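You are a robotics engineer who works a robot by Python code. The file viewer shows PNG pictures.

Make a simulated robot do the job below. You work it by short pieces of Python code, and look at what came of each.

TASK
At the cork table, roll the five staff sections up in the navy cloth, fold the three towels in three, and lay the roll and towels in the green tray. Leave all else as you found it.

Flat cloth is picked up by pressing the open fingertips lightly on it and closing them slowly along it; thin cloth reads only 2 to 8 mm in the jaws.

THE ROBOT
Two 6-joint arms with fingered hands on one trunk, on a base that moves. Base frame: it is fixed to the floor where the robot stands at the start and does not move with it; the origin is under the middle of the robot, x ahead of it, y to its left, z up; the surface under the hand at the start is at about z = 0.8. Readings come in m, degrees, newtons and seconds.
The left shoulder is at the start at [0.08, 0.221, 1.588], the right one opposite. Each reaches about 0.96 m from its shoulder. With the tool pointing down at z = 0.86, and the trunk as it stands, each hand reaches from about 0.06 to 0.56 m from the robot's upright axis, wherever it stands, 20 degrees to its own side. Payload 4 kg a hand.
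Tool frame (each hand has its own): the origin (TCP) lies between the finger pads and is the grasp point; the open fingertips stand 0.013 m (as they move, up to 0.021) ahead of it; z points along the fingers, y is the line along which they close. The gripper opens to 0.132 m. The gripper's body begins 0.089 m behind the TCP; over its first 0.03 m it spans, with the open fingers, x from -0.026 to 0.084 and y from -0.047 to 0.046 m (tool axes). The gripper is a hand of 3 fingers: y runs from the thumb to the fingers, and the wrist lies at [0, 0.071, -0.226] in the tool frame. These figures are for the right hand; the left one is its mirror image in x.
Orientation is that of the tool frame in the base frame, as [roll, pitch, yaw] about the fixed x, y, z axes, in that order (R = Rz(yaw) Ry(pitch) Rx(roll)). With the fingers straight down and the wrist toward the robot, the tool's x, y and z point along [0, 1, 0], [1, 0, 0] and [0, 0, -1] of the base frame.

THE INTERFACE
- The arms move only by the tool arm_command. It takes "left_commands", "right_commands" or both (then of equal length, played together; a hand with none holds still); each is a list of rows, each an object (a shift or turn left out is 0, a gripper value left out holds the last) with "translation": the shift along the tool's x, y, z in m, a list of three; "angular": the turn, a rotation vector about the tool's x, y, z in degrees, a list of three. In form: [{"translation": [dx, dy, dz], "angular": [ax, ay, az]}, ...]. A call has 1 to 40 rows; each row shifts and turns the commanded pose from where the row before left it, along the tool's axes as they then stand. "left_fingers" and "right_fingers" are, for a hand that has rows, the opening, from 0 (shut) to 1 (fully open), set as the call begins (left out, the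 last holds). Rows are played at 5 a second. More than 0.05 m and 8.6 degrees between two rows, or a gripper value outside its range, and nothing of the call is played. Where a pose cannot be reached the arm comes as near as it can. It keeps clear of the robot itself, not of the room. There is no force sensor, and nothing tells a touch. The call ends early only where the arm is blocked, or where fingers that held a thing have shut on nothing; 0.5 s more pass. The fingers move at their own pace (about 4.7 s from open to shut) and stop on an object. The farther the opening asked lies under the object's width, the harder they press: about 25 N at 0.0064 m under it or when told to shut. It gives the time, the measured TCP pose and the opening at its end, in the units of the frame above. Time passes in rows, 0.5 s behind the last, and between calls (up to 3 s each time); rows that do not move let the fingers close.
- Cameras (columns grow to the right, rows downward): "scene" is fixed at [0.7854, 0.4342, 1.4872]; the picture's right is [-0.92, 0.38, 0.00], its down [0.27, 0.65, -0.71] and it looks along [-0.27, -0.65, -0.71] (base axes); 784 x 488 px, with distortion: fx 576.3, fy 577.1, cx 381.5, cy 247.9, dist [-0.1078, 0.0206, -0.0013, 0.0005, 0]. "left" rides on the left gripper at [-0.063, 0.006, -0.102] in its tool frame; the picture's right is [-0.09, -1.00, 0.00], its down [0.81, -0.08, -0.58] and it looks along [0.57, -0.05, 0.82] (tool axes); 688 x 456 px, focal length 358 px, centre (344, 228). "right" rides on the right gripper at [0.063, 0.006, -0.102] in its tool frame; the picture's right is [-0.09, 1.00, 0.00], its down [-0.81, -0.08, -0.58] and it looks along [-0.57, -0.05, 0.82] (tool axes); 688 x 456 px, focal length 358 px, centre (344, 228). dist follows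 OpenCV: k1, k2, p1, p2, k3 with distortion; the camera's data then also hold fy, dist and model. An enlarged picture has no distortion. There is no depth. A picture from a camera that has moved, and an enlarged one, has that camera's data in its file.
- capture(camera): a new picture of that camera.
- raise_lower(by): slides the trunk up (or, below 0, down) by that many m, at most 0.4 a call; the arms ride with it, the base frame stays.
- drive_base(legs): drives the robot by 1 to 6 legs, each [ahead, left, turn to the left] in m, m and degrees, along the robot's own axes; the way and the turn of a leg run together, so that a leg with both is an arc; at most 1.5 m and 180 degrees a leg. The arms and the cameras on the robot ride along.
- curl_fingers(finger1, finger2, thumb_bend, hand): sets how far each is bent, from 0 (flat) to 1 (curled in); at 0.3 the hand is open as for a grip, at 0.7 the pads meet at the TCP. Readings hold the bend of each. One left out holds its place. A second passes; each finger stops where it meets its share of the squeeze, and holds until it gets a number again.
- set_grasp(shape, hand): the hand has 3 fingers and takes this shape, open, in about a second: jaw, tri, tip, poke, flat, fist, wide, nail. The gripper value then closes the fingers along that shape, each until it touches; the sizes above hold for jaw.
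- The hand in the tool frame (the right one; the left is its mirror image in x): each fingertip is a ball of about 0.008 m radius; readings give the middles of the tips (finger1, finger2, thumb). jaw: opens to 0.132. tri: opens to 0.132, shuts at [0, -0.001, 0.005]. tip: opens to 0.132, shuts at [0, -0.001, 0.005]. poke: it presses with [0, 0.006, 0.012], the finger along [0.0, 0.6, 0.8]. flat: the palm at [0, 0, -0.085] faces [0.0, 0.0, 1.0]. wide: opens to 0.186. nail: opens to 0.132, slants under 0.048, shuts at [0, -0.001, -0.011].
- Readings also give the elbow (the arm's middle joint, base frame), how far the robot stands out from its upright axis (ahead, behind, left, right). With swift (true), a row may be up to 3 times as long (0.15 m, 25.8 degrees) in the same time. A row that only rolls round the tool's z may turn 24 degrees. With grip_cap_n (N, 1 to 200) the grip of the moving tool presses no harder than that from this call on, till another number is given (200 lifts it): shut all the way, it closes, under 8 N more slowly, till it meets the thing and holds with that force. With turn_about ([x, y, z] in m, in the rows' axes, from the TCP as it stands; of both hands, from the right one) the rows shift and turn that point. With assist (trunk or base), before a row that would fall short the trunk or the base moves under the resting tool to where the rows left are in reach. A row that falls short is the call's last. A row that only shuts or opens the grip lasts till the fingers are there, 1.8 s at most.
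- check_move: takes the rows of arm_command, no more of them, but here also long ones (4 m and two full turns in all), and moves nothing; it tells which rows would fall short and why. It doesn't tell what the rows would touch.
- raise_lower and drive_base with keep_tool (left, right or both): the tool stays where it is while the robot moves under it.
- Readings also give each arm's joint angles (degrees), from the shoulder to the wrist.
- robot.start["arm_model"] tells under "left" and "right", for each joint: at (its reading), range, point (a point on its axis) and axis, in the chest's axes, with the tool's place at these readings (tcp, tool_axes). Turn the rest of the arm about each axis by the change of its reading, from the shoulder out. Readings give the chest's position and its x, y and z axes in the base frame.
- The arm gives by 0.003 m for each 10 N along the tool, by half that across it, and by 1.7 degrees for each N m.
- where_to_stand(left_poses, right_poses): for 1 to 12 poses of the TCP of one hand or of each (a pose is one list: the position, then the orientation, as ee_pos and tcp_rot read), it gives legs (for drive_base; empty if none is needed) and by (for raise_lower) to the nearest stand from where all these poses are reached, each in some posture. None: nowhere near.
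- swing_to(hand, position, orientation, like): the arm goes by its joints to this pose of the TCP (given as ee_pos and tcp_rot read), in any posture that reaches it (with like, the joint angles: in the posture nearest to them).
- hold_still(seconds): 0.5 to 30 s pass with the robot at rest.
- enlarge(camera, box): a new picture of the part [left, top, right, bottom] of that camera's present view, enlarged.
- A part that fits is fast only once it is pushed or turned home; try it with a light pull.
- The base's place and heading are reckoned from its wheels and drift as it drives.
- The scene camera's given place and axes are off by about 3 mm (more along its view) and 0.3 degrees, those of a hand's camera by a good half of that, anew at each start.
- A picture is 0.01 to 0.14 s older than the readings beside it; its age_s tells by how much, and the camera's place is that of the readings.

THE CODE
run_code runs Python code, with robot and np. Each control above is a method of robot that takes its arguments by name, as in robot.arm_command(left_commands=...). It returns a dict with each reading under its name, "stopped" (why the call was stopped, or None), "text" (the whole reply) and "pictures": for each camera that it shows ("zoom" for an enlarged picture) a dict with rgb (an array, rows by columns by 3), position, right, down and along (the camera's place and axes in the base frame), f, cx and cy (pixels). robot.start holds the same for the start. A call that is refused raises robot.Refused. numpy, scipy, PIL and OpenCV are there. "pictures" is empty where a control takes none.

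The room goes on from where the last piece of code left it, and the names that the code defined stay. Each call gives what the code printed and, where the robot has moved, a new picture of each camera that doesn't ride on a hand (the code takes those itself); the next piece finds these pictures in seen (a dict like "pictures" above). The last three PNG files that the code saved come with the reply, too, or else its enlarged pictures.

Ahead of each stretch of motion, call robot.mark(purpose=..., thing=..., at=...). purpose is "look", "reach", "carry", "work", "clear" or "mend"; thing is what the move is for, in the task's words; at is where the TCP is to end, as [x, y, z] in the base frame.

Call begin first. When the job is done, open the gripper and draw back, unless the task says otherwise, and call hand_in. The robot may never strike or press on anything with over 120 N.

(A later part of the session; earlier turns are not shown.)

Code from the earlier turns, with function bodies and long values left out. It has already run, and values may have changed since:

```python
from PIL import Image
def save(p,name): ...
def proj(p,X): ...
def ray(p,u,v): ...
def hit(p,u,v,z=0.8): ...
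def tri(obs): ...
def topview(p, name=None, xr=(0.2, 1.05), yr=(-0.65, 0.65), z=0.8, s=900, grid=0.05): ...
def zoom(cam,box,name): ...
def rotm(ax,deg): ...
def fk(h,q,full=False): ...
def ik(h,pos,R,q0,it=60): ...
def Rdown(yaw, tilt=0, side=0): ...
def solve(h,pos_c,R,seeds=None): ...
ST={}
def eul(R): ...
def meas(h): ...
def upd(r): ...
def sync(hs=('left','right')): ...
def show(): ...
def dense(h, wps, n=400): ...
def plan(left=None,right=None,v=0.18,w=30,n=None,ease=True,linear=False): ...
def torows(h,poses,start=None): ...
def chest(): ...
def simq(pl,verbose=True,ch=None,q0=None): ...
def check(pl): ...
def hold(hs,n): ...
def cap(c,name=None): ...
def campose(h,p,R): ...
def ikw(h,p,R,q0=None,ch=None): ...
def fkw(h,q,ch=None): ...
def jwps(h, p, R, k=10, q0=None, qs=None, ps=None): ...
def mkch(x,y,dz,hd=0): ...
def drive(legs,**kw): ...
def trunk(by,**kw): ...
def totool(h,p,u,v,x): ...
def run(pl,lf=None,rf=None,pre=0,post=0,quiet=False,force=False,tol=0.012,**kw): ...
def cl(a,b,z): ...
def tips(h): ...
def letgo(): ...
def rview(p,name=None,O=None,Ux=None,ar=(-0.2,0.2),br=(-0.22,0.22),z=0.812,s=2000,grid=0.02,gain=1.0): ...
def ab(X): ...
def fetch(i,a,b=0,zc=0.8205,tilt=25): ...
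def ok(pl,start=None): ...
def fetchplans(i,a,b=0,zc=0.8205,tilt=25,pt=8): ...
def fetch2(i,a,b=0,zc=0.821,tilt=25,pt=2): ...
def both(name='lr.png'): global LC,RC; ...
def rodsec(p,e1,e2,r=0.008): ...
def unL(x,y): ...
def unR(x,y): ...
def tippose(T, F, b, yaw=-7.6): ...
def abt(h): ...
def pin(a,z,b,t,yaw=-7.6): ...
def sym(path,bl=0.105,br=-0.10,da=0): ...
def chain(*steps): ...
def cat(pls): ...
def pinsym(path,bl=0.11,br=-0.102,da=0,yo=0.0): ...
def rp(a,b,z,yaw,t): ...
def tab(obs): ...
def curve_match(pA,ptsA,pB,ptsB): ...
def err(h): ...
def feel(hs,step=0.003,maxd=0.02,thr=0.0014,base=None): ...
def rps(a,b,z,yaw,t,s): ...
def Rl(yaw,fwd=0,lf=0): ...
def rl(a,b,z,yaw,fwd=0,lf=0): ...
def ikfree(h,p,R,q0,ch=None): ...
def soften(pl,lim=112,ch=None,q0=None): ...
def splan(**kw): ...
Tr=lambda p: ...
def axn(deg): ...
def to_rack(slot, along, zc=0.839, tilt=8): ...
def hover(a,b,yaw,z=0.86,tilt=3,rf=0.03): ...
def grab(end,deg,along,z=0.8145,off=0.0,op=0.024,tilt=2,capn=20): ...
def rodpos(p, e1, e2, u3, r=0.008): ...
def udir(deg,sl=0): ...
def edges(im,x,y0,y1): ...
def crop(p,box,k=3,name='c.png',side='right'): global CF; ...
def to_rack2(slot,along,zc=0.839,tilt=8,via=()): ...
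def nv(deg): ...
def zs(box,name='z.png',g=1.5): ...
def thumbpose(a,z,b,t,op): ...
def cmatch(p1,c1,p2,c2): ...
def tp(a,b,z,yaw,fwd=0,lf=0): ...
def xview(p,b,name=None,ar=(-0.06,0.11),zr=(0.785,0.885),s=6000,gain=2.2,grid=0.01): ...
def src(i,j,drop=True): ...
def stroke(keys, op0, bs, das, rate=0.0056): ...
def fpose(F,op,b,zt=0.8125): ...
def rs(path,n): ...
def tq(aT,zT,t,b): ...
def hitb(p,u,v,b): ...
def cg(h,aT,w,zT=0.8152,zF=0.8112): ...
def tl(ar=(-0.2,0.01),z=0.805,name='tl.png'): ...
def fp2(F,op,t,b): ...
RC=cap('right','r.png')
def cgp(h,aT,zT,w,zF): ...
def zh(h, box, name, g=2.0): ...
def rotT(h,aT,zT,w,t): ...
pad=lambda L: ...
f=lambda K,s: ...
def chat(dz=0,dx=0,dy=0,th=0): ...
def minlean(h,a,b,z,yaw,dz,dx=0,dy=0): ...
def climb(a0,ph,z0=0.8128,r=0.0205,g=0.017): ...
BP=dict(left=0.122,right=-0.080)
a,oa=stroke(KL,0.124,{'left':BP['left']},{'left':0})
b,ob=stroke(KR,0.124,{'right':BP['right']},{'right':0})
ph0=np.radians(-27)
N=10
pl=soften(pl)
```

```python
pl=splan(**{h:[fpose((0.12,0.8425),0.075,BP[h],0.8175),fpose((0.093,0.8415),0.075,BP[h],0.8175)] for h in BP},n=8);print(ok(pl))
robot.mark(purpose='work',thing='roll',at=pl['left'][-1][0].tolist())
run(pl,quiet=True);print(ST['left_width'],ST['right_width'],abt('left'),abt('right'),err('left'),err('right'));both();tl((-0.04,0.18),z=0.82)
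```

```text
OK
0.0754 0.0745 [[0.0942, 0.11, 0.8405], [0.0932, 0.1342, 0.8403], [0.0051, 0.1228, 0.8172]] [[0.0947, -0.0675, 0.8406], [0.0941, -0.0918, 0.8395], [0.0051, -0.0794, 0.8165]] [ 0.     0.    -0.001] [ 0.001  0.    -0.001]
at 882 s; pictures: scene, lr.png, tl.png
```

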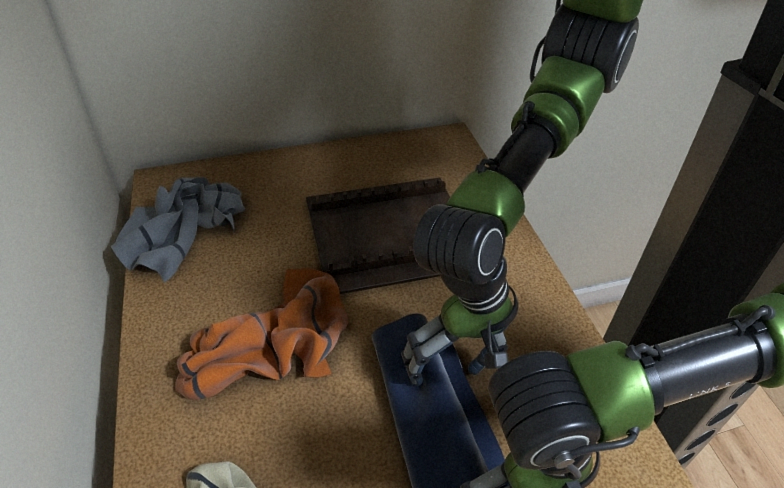

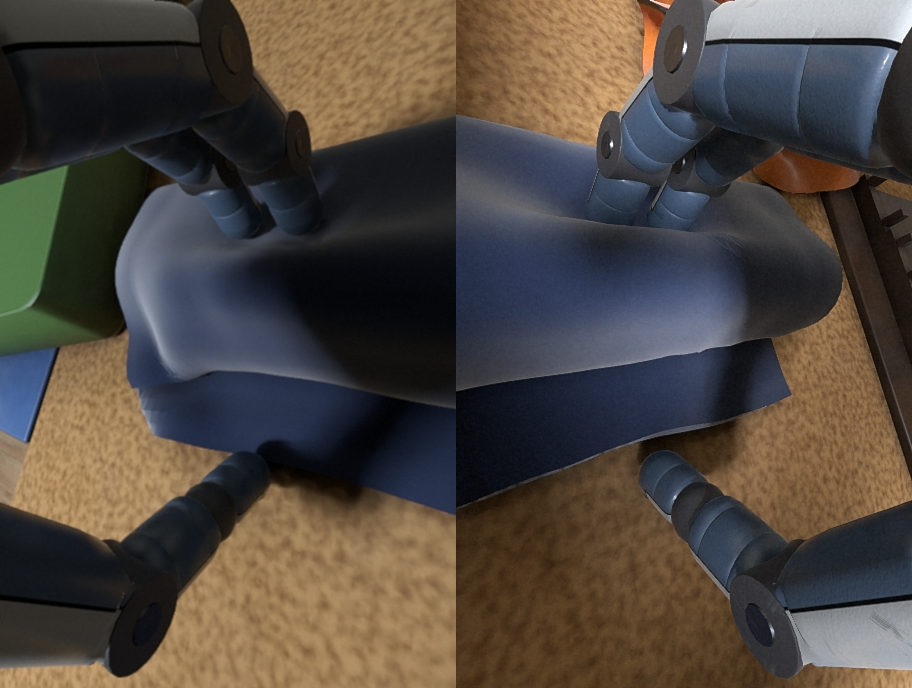

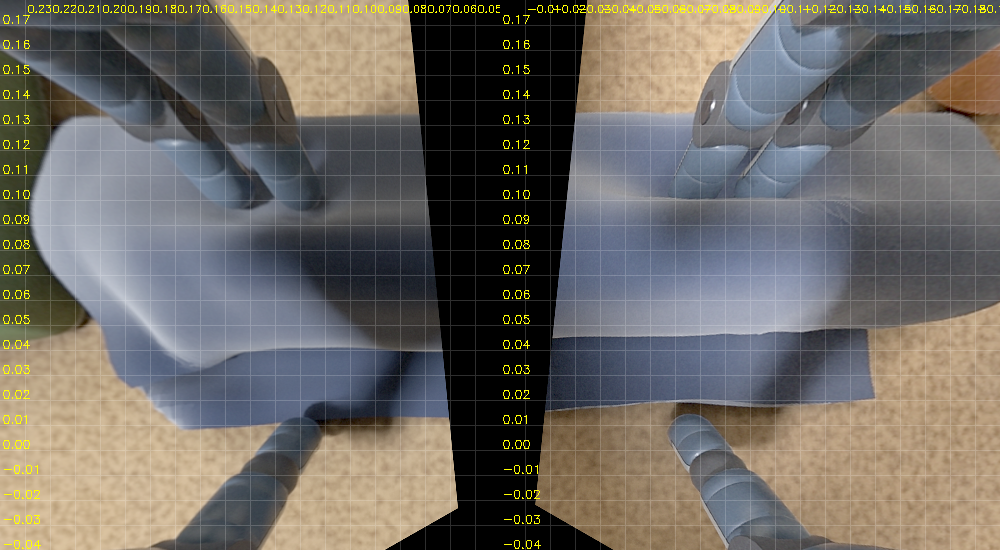

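```python
pl=splan(**{h:[fpose((0.066,0.841),0.075,BP[h],0.8175),fpose((0.04,0.8395),0.075,BP[h],0.8175)] for h in BP},n=8);print(ok(pl))
robot.mark(purpose='work',thing='roll',at=pl['left'][-1][0].tolist())
run(pl,quiet=True);print(ST['left_width'],ST['right_width'],abt('left'),abt('right'),err('left'),err('right'));both();tl((-0.07,0.15),z=0.82)
```

```text
OK
0.0749 0.0732 [[0.04, 0.1111, 0.8392], [0.0391, 0.1357, 0.8388], [-0.0486, 0.1235, 0.8175]] [[0.0398, -0.0682, 0.8372], [0.0397, -0.092, 0.8374], [-0.0485, -0.0794, 0.816]] [ 0.     0.001 -0.   ] [ 0.001  0.    -0.001]
at 884 s; pictures: scene, lr.png, tl.png
```

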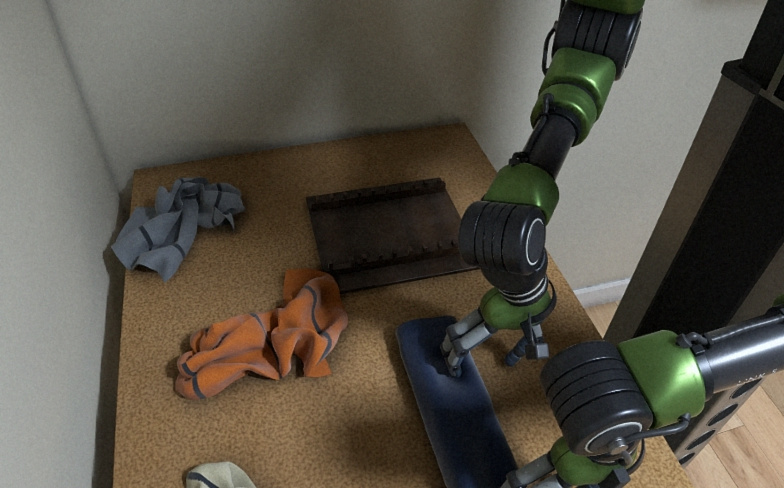

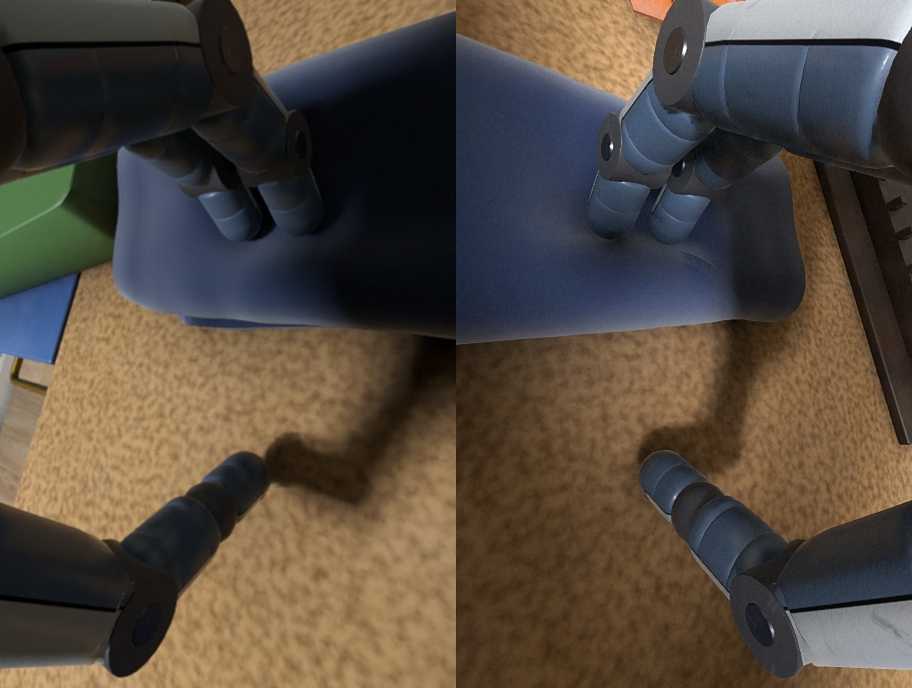

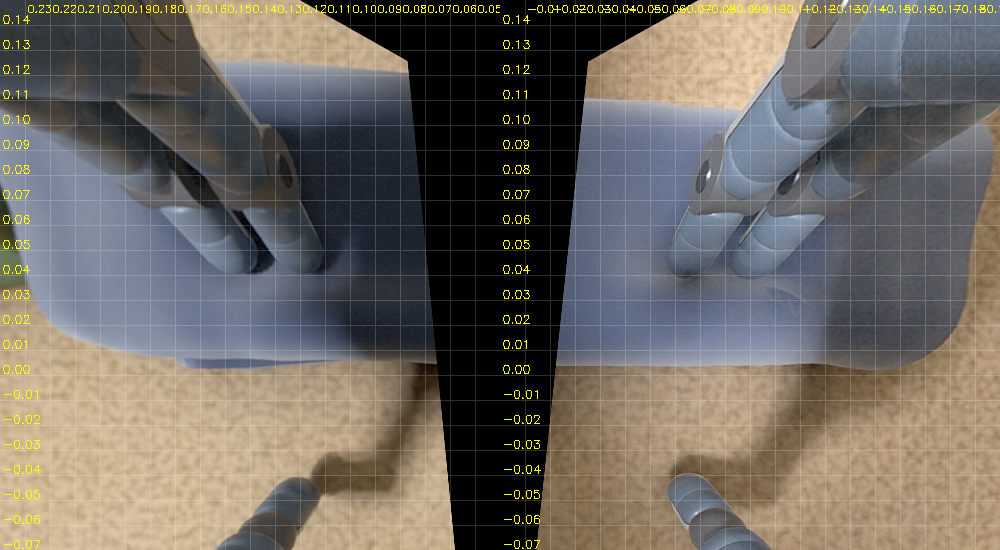

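```python
robot.mark(purpose='look',thing='roll',at=cl(0.065,-0.272,0.891).tolist())
pl=splan(right=[fpose((0.045,0.862),0.075,BP['right'],0.84),rl(0.045,-0.18,0.9,-9,26,28),rl(0.068,-0.272,0.878,-10,32,64)],v=0.15,w=35);print(ok(pl))
print(min(min((p+R@np.array([0,y,0.004]))[2] for y in(-0.046,0.046)) for p,R in pl['right'][-6:]))
run(pl,quiet=True);both();RE=RC;xview(RE,-0.158,'xv.png',ar=(-0.03,0.14));print(ab(RE['position']))
uv=proj(RE,cl(0.055,-0.158,0.815));print(uv);u,v=int(uv[0]),int(uv[1])
zz=robot.enlarge(camera='right',box=[max(0,u-135),max(0,v-90),u+135,max(0,v-90)+180])['pictures']['zoom'];Image.fromarray((255*(zz['rgb']/255.)**(1/2.6)).astype(np.uint8)).save('zz.png')
```

```text
OK
0.8519663274329597
[ 0.016 -0.333  0.966]
[263.019  85.156]
at 888 s; pictures: scene, lr.png, xv.png, zz.png
```

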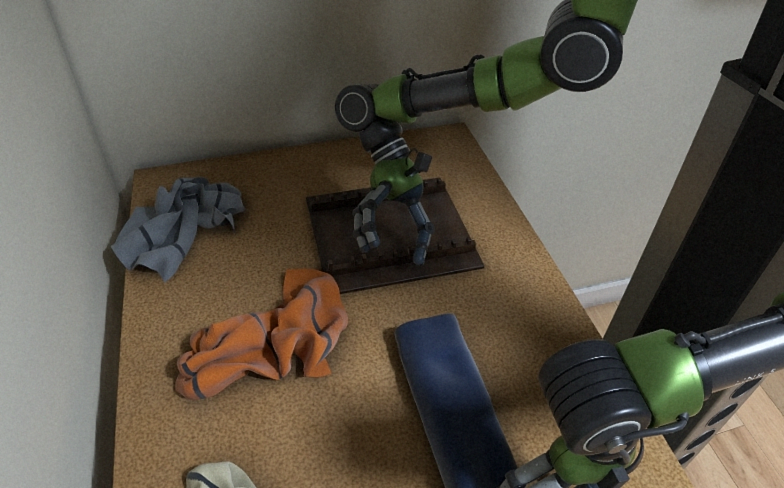

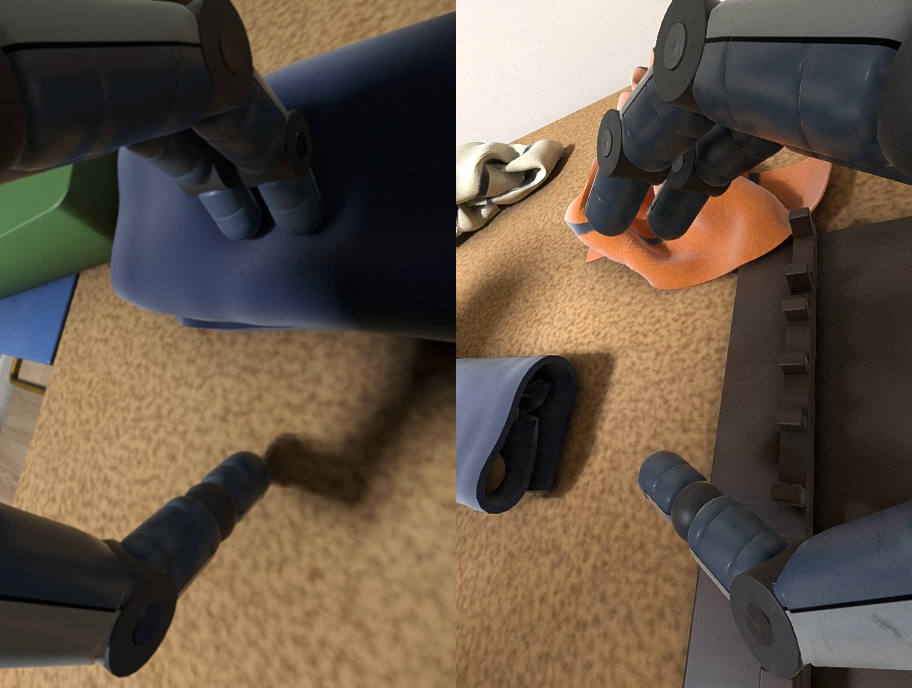

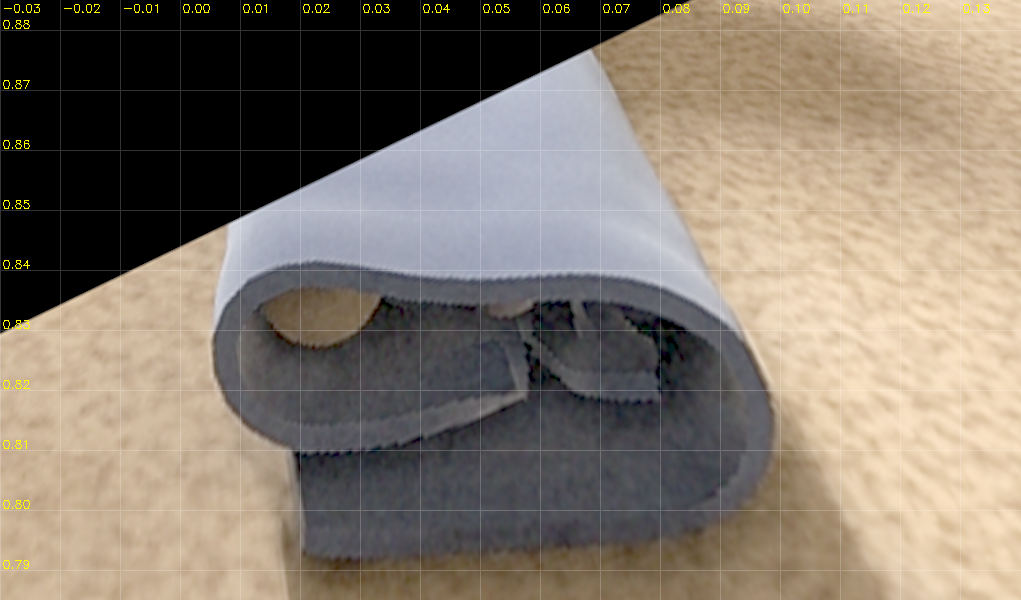

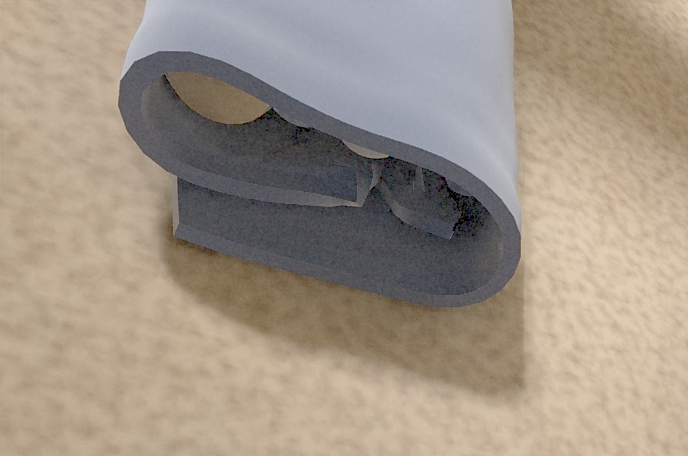

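```python
robot.mark(purpose='mend',thing='roll',at=fpose((0.14,0.835),0.075,BP['left'],0.8175)[0].tolist())
pl=splan(left=[fpose((0.037,0.839),0.075,BP['left'],0.8175),fpose((0.037,0.838),0.075,BP['left'],0.8175),fpose((0.037,0.8345),0.075,BP['left'],0.8175)],right=[rl(0.035,-0.18,0.9,-9,24,26),fpose((0.04,0.86),0.075,BP['right'],0.838),fpose((0.04,0.8365),0.075,BP['right'],0.8175)],v=0.13,w=35);print(ok(pl))
run(pl,quiet=True);print(abt('left'),abt('right'),err('left'),err('right'))
pl=splan(left=[fpose((0.09,0.8338),0.075,BP['left'],0.8185),fpose((0.14,0.833),0.075,BP['left'],0.8185)],right=[fpose((0.092,0.8355),0.075,BP['right'],0.8185),fpose((0.143,0.8335),0.075,BP['right'],0.8185)],n=13);print(ok(pl))
run(pl,quiet=True);print(abt('left'),abt('right'),err('left'),err('right'));both();tl((-0.02,0.2),z=0.815)
```

```text
OK
[[0.0375, 0.1102, 0.8348], [0.0382, 0.1347, 0.835], [-0.0527, 0.123, 0.8182]] [[0.0419, -0.0677, 0.8356], [0.041, -0.0917, 0.8359], [-0.0492, -0.0795, 0.8165]] [0.    0.001 0.001] [ 0.001  0.    -0.001]
OK
[[0.1407, 0.1108, 0.8329], [0.1413, 0.1346, 0.8339], [0.0498, 0.1228, 0.8194]] [[0.1424, -0.0682, 0.8319], [0.1422, -0.091, 0.8322], [0.0519, -0.0798, 0.8178]] [0.    0.    0.001] [-0.    -0.    -0.001]
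at 895 s; pictures: scene, lr.png, tl.png
```

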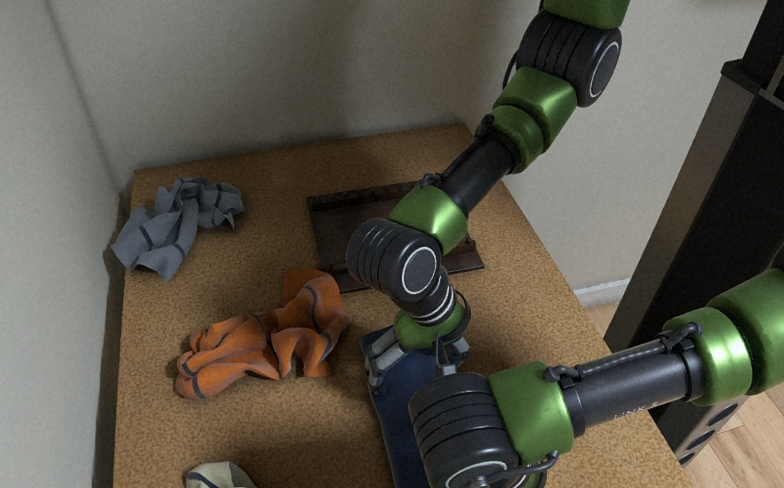

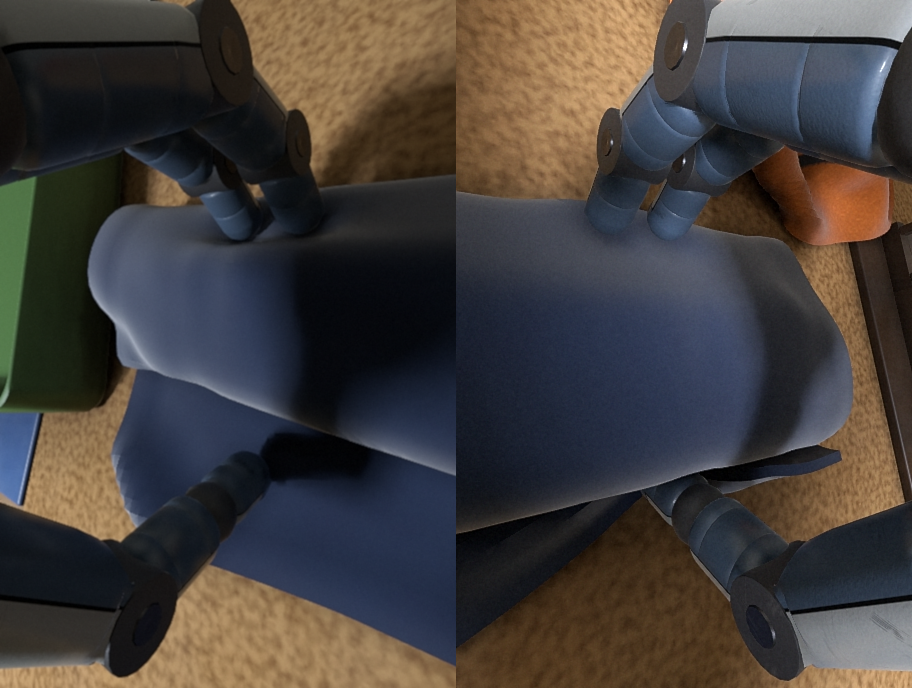

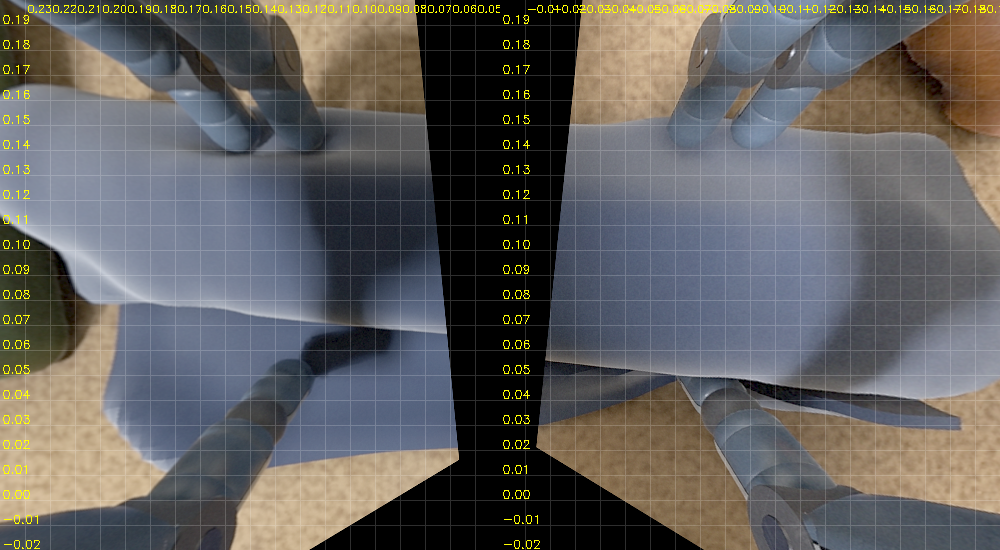

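```python
pl=splan(left=[rotT('left',0.048,0.819,0.075,16),rotT('left',0.04,0.822,0.075,22)],right=[rotT('right',0.045,0.818,0.075,20),rotT('right',0.0,0.823,0.075,24)],n=7);print(ok(pl))
run(pl,quiet=True);print(abt('left'),abt('right'),err('left'),err('right'));both();tl((-0.04,0.18),z=0.812);z=zs([340,280,560,488],'z.png',2.2)
```

```text
OK
[[0.1251, 0.1096, 0.8538], [0.1267, 0.1344, 0.8552], [0.0404, 0.1225, 0.8218]] [[0.0838, -0.0681, 0.8578], [0.0835, -0.0909, 0.858], [0.0009, -0.0796, 0.8214]] [ 0.001  0.    -0.001] [ 0.001 -0.    -0.002]
at 897 s; pictures: scene, lr.png, tl.png, z.png
```

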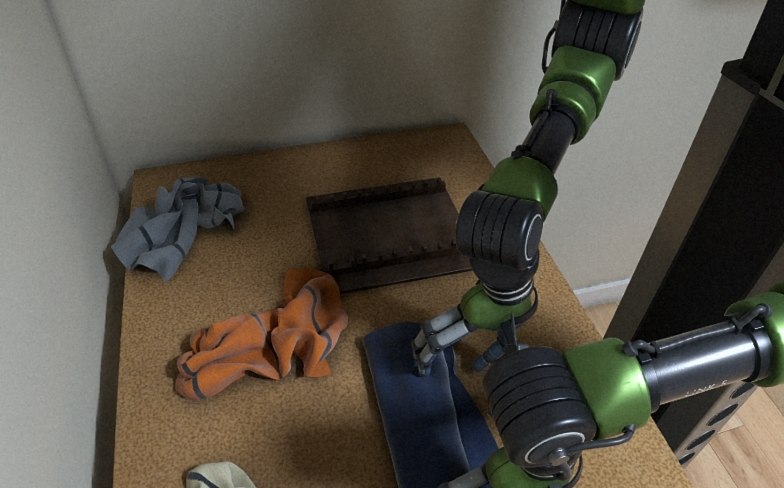

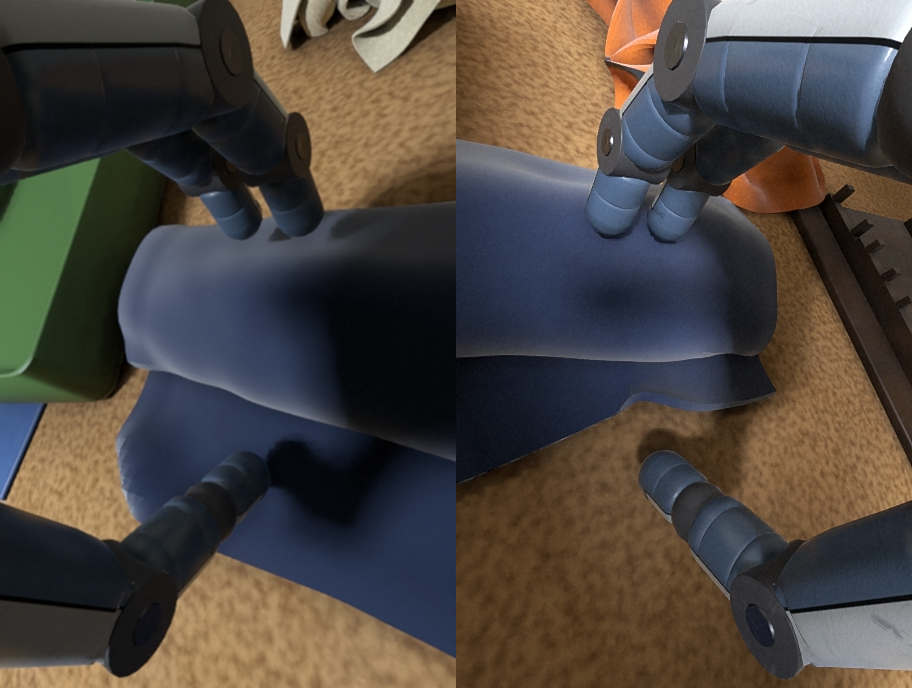

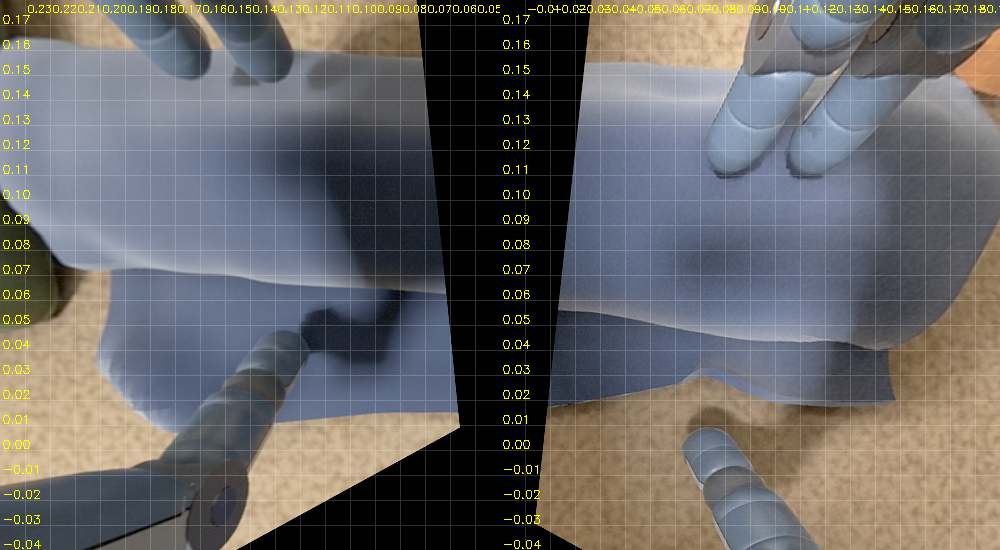

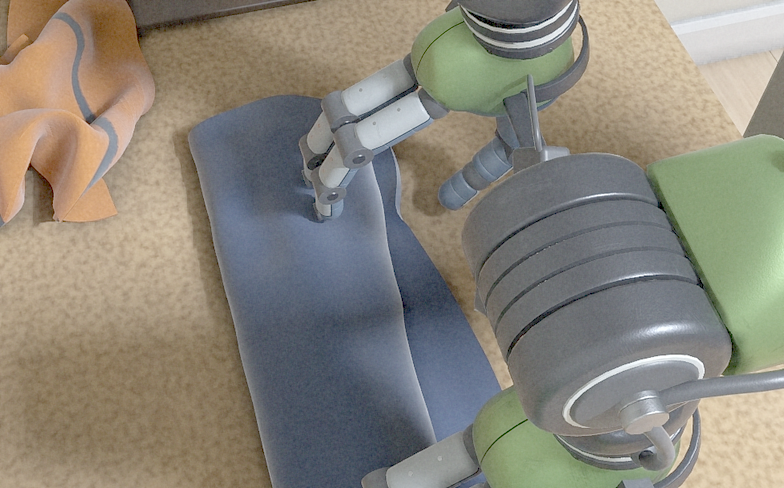

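```python
BP=dict(left=0.15,right=-0.05)
robot.mark(purpose='mend',thing='navy cloth',at=rotT('left',-0.132,0.81,0.124,23)[0].tolist())
pl={}
for h,(a0,b0,z0,t0),(a1,z1) in(('left',(0.04,0.122,0.822,22),(0.034,0.8095)),('right',(0.0,-0.08,0.823,24),(0.036,0.8095))):
    rows=[];N=10
    for k in range(1,N+1):
        o=min(0.075+0.0056*k,0.124);s=min(1,k/7);e=s*s*(3-2*s);u=np.clip((k-6)/4,0,1);u=u*u*(3-2*u)
        z=z0+0.006*min(1,k/2)*(1-u)+(z1-z0)*u;t=t0+(23-t0)*e;d=o+0.016;a=a0+(a1-a0)*e
        rows.append(tippose((a,z),(a+d*np.cos(np.radians(t)),z+d*np.sin(np.radians(t))),b0+(BP[h]-b0)*e)[0])
    pl[h]=rows
pl=soften(pl);print(ok(pl))
run(pl,lf=0.124,rf=0.124,quiet=True);print(abt('left'),abt('right'),err('left'),err('right'));both('a.png')
```

```text
OK
[[0.163, 0.1386, 0.8645], [0.164, 0.163, 0.8647], [0.0328, 0.1509, 0.8108]] [[0.1655, -0.0367, 0.8639], [0.1658, -0.0613, 0.8645], [0.0344, -0.049, 0.8121]] [0.001 0.001 0.001] [0.    0.001 0.001]
at 900 s; pictures: scene, a.png
```

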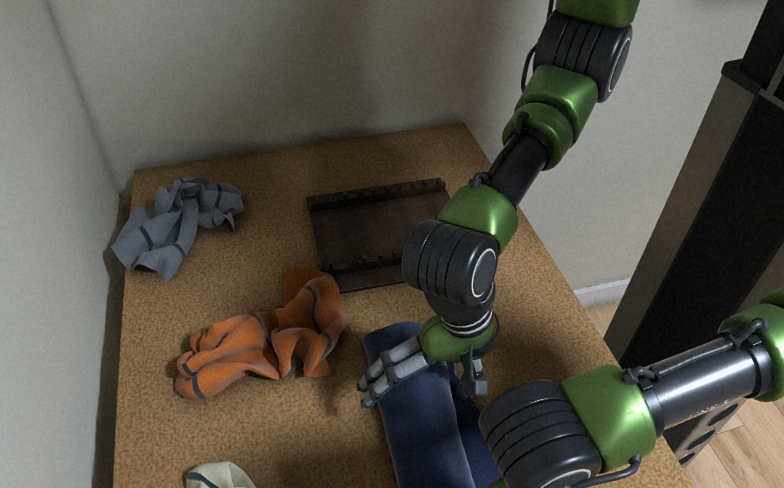

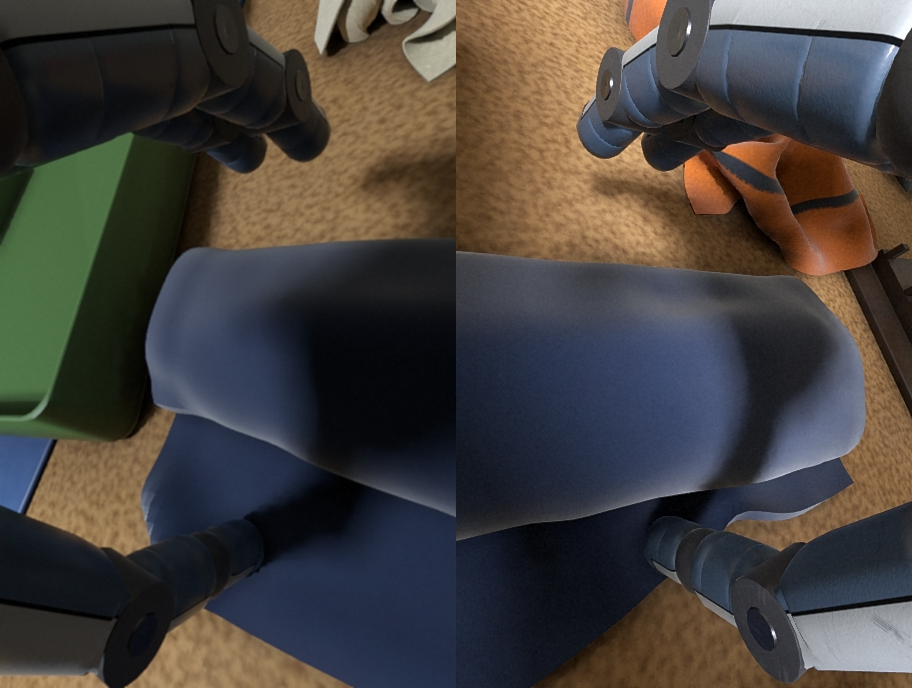

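```python
def th(h,a,b,z,t,o=0.124):
    d=o+0.016;return tippose((a,z),(a+d*np.cos(np.radians(t)),z+d*np.sin(np.radians(t))),b)[0]
pl=cat(chain(dict(left=[th('left',0.033,0.15,0.8078,23)],right=[th('right',0.035,-0.05,0.8082,23)],n=2),
  dict(left=[th('left',-0.03,0.139,0.8078,23),th('left',-0.13,0.135,0.8078,23)],right=[th('right',-0.032,-0.061,0.8082,23),th('right',-0.138,-0.065,0.8082,23)],v=0.08)));pl=soften(pl);print(ok(pl))
run(pl,quiet=True);BP=dict(left=0.135,right=-0.065);print(abt('left'),abt('right'),err('left'),err('right'));both();tl((-0.19,0.03),z=0.812);z=zs([420,260,680,488],'z.png',2.2)
```

```text
OK
[[0.0025, 0.1233, 0.8643], [0.0036, 0.1477, 0.8645], [-0.1265, 0.1372, 0.8112]] [[-0.0044, -0.0497, 0.8637], [-0.0041, -0.0743, 0.8642], [-0.1355, -0.0617, 0.8119]] [ 0.004 -0.     0.003] [0.005 0.002 0.002]
at 903 s; pictures: scene, lr.png, tl.png, z.png
```

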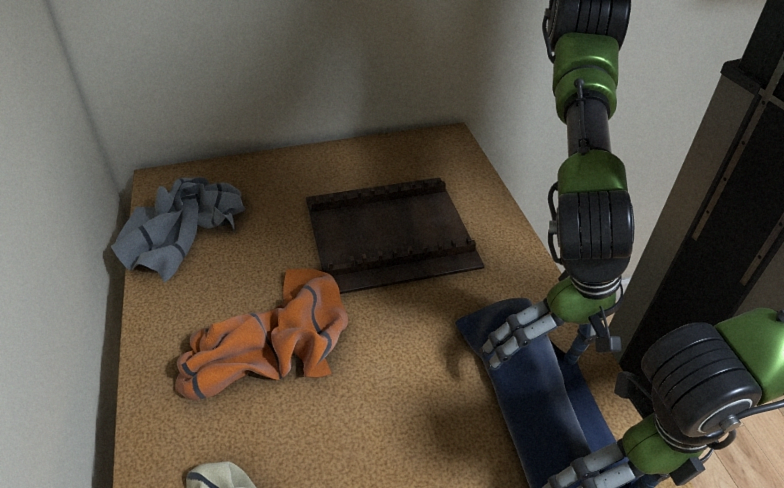

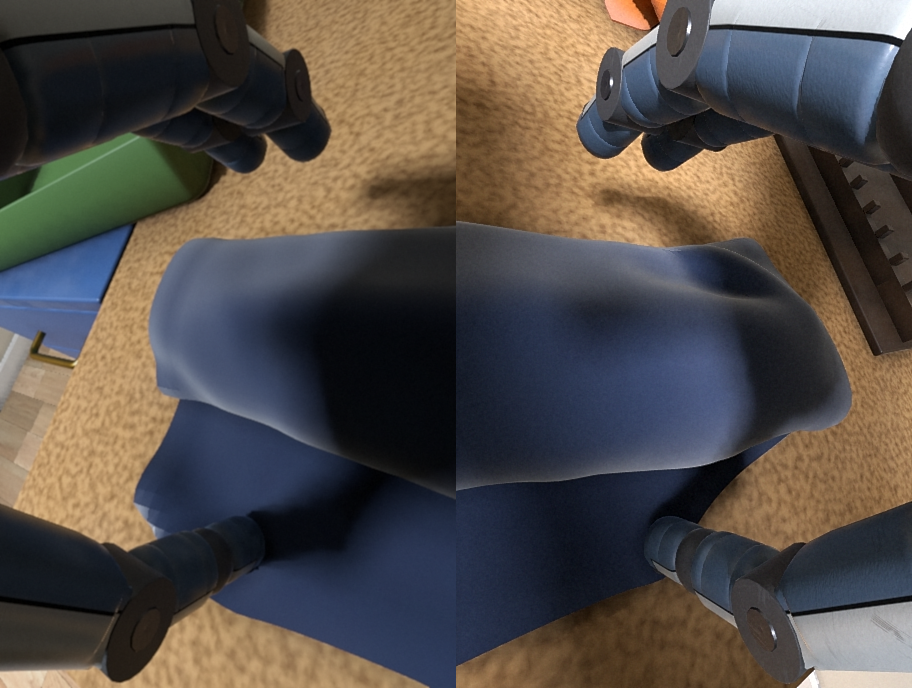

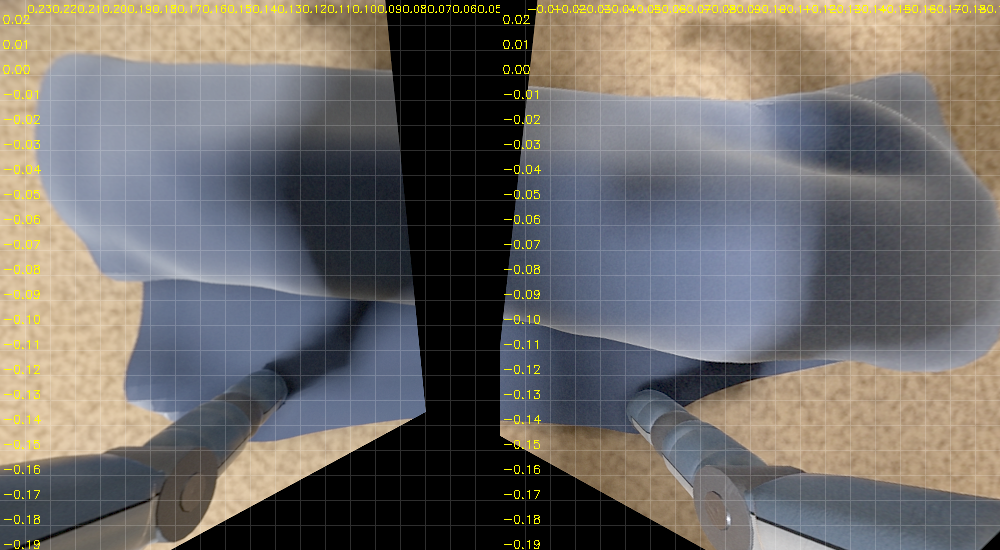

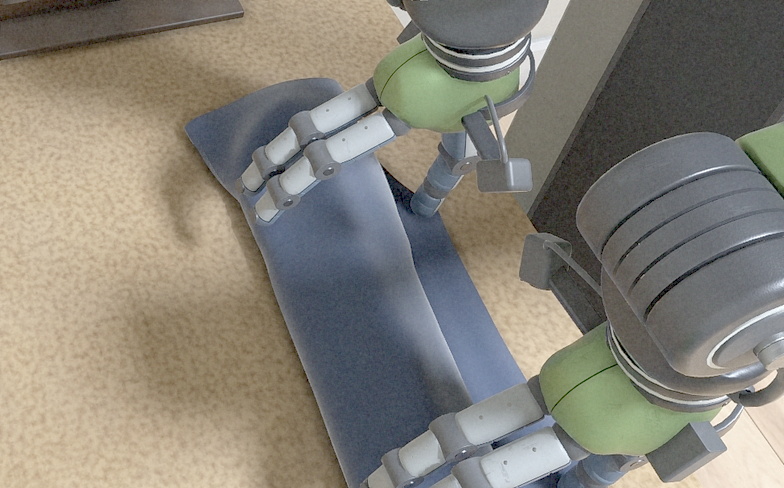

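```python
BP=dict(left=0.114,right=-0.088)
aT=dict(left=-0.070,right=-0.090);zt=dict(left=0.838,right=0.842)
robot.mark(purpose='mend',thing='roll',at=th('left',-0.07,0.114,0.835,17)[0].tolist())
pl=splan(left=[th('left',-0.126,0.135,0.825,22),th('left',-0.11,0.126,0.853,19),th('left',-0.075,0.115,0.856,17),th('left',aT['left'],0.114,zt['left'],17)],
         right=[th('right',-0.135,-0.065,0.825,22),th('right',-0.13,-0.076,0.858,19),th('right',-0.095,-0.087,0.864,17),th('right',aT['right'],-0.088,zt['right'],17)],v=0.09);print(ok(pl))
run(pl,quiet=True);print(abt('left'),abt('right'),err('left'),err('right'))
for k in range(4):
    act=[h for h in BP if err(h)[2]<0.0007]
    if not act: break
    for h in act: zt[h]-=0.003
    run({h:[th(h,aT[h],BP[h],zt[h],17)] for h in BP},quiet=True,force=True)
    print({h:(round(zt[h],4),abt(h)[2],round(err(h)[2]*1000,1)) for h in BP})
both();tl((-0.16,0.06),z=0.82)
```

```text
OK
[[0.0633, 0.1024, 0.8782], [0.0644, 0.1268, 0.8784], [-0.0717, 0.1146, 0.838]] [[0.0433, -0.0744, 0.8818], [0.0438, -0.099, 0.8823], [-0.0933, -0.0875, 0.8423]] [ 0.     0.001 -0.   ] [-0.001  0.001  0.   ]
{'left': (0.835, [-0.072, 0.1153, 0.8351], np.float64(0.2)), 'right': (0.839, [-0.0926, -0.0867, 0.8418], np.float64(1.6))}
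{'left': (0.832, [-0.0715, 0.1153, 0.8333], np.float64(0.9)), 'right': (0.839, [-0.0928, -0.0865, 0.8421], np.float64(1.7))}
at 907 s; pictures: scene, lr.png, tl.png
```

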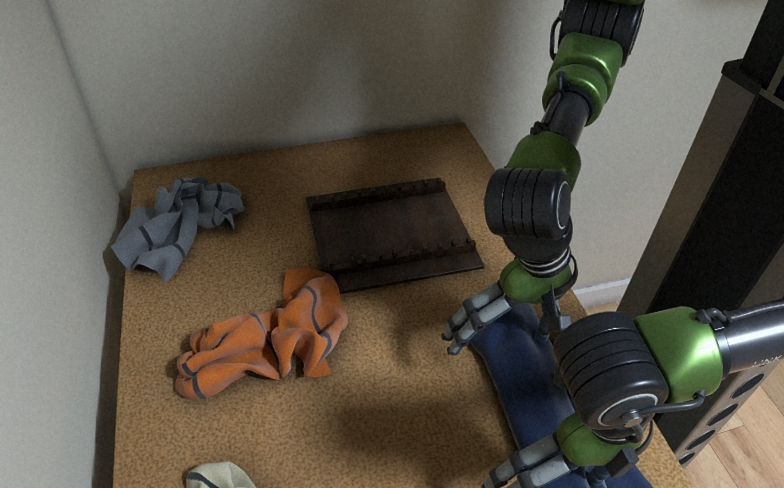

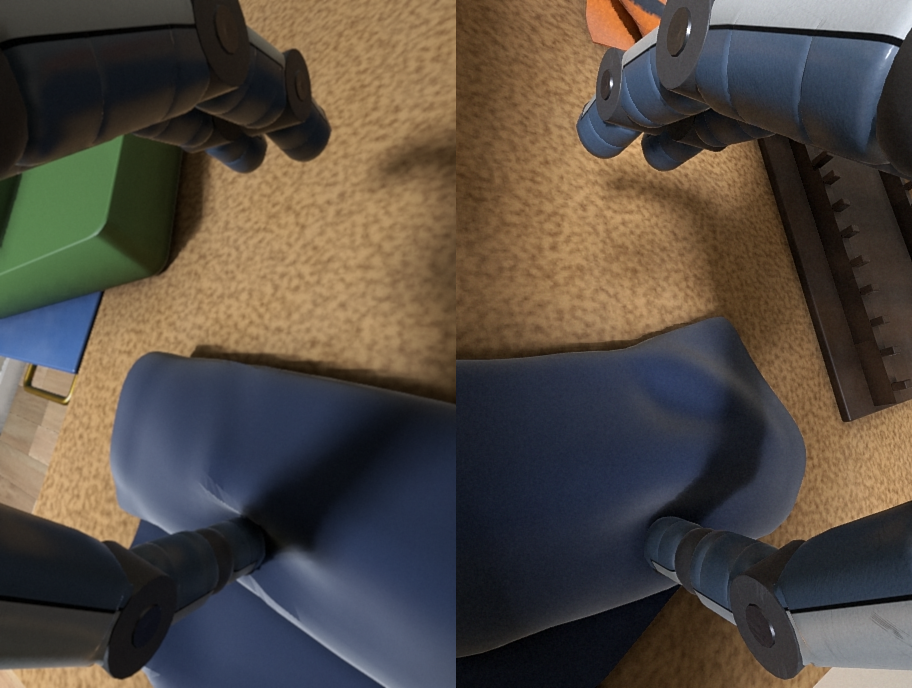

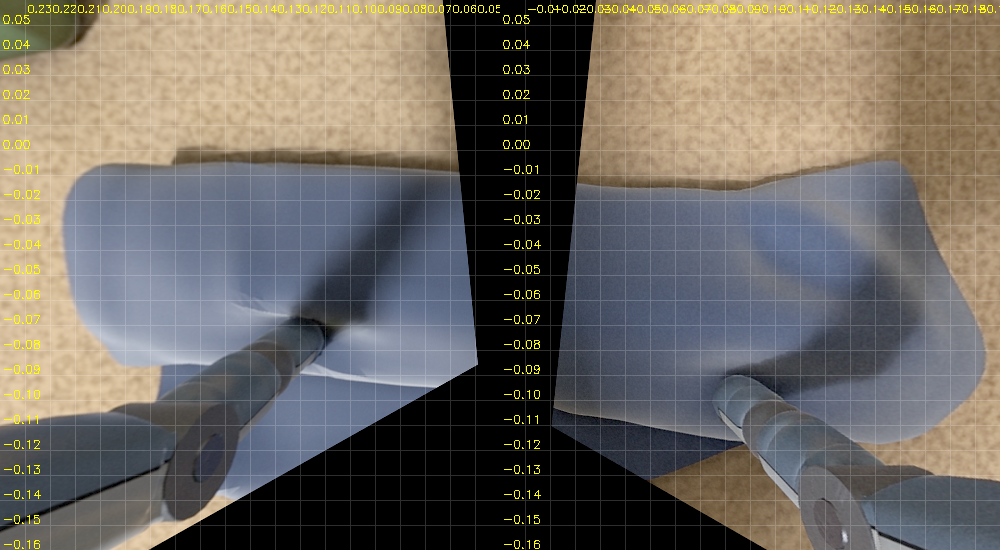

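```python
pl=splan(left=[th('left',-0.03,0.114,0.831,17),th('left',0.008,0.114,0.830,17)],right=[th('right',-0.04,-0.088,0.8375,17),th('right',0.012,-0.088,0.833,17)],n=13);print(ok(pl))
robot.mark(purpose='mend',thing='roll',at=pl['left'][-1][0].tolist())
run(pl,quiet=True);print(abt('left'),abt('right'),err('left'),err('right'))
pl=splan(**{h:[th(h,0.005,BP[h],0.856,17),th(h,-0.045,BP[h],0.862,17),th(h,-0.08,BP[h],0.855,16)] for h in BP},v=0.11);print(ok(pl))
run(pl,quiet=True);both();tl((-0.14,0.08),z=0.812);z=zs([400,260,660,488],'z.png',2.2)
```

```text
OK
[[0.1385, 0.102, 0.8717], [0.1395, 0.1264, 0.8719], [0.0036, 0.1139, 0.8347]] [[0.1451, -0.0756, 0.8727], [0.1456, -0.1002, 0.8732], [0.011, -0.0882, 0.8332]] [-0.003  0.     0.003] [-0.001 -0.    -0.001]
OK
at 913 s; pictures: scene, lr.png, tl.png, z.png
```

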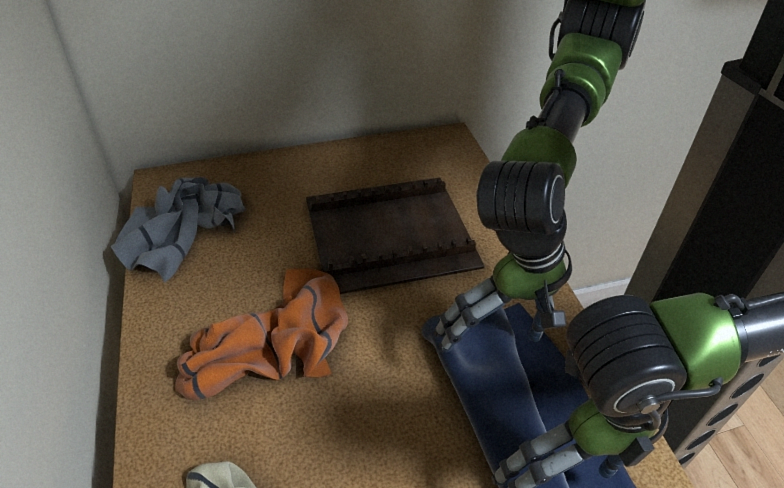

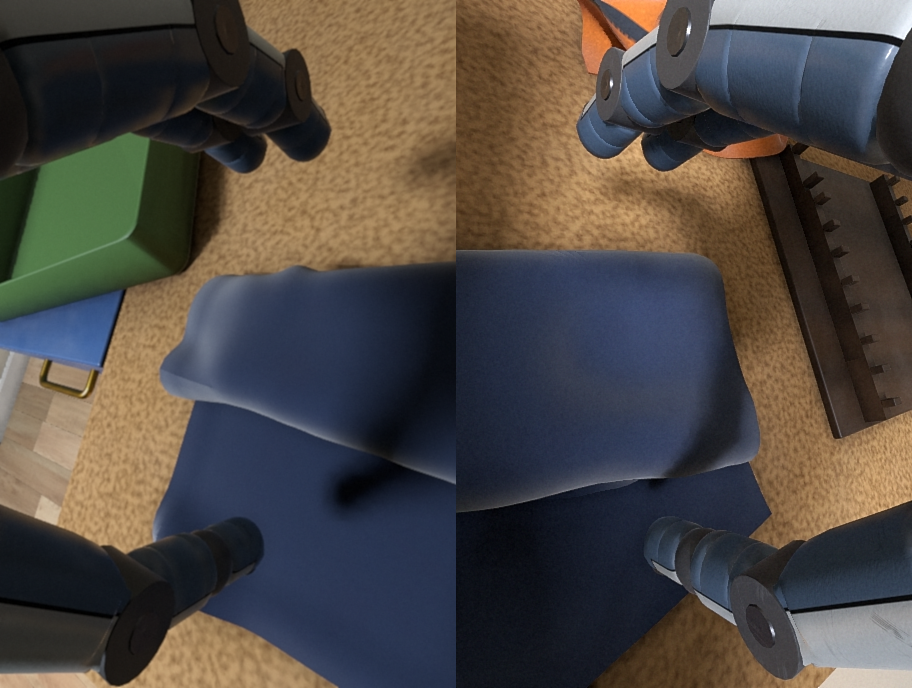

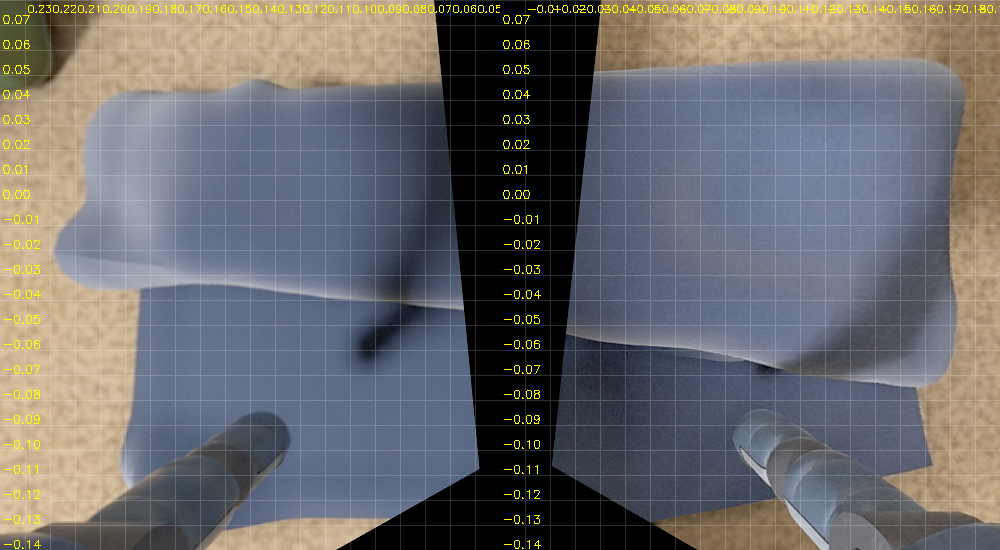

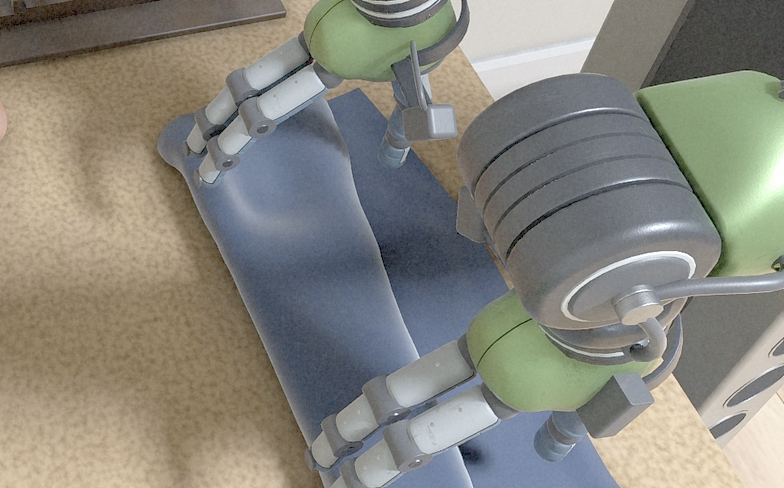

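```python
aT=dict(left=-0.019,right=-0.017);zt=dict(left=0.836,right=0.839)
robot.mark(purpose='mend',thing='roll',at=th('left',0.045,0.114,0.83,16)[0].tolist())
pl=splan(**{h:[th(h,-0.04,BP[h],0.858,16),th(h,aT[h]-0.002,BP[h],0.851,16),th(h,aT[h],BP[h],zt[h],16)] for h in BP},v=0.09);print(ok(pl))
run(pl,quiet=True);print(abt('left'),abt('right'),err('left'),err('right'))
for k in range(4):
    act=[h for h in BP if err(h)[2]<0.0007 and zt[h]>0.829]
    if not act: break
    for h in act: zt[h]-=0.003
    run({h:[th(h,aT[h],BP[h],zt[h],16)] for h in BP},quiet=True,force=True)
    print({h:(round(zt[h],4),abt(h)[2],round(err(h)[2]*1000,1)) for h in BP})
both();tl((-0.12,0.1),z=0.82)
```

```text
OK
[[0.1149, 0.1021, 0.873], [0.116, 0.1265, 0.8731], [-0.0197, 0.1146, 0.8352]] [[0.1174, -0.0749, 0.8757], [0.1178, -0.0995, 0.8762], [-0.0173, -0.0872, 0.8365]] [ 0.     0.    -0.001] [ 0.     0.001 -0.001]
{'left': (0.833, [-0.0202, 0.1149, 0.8338], np.float64(0.4)), 'right': (0.836, [-0.0176, -0.0877, 0.8336], np.float64(-1.3))}
{'left': (0.83, [-0.0196, 0.1146, 0.8318], np.float64(1.1)), 'right': (0.833, [-0.0185, -0.0872, 0.8323], np.float64(-0.9))}
{'left': (0.83, [-0.0212, 0.1144, 0.8311], np.float64(1.1)), 'right': (0.83, [-0.0188, -0.0872, 0.8309], np.float64(0.1))}
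{'left': (0.83, [-0.0203, 0.1137, 0.8316], np.float64(1.2)), 'right': (0.827, [-0.0197, -0.0874, 0.828], np.float64(1.1))}
at 918 s; pictures: scene, lr.png, tl.png
```

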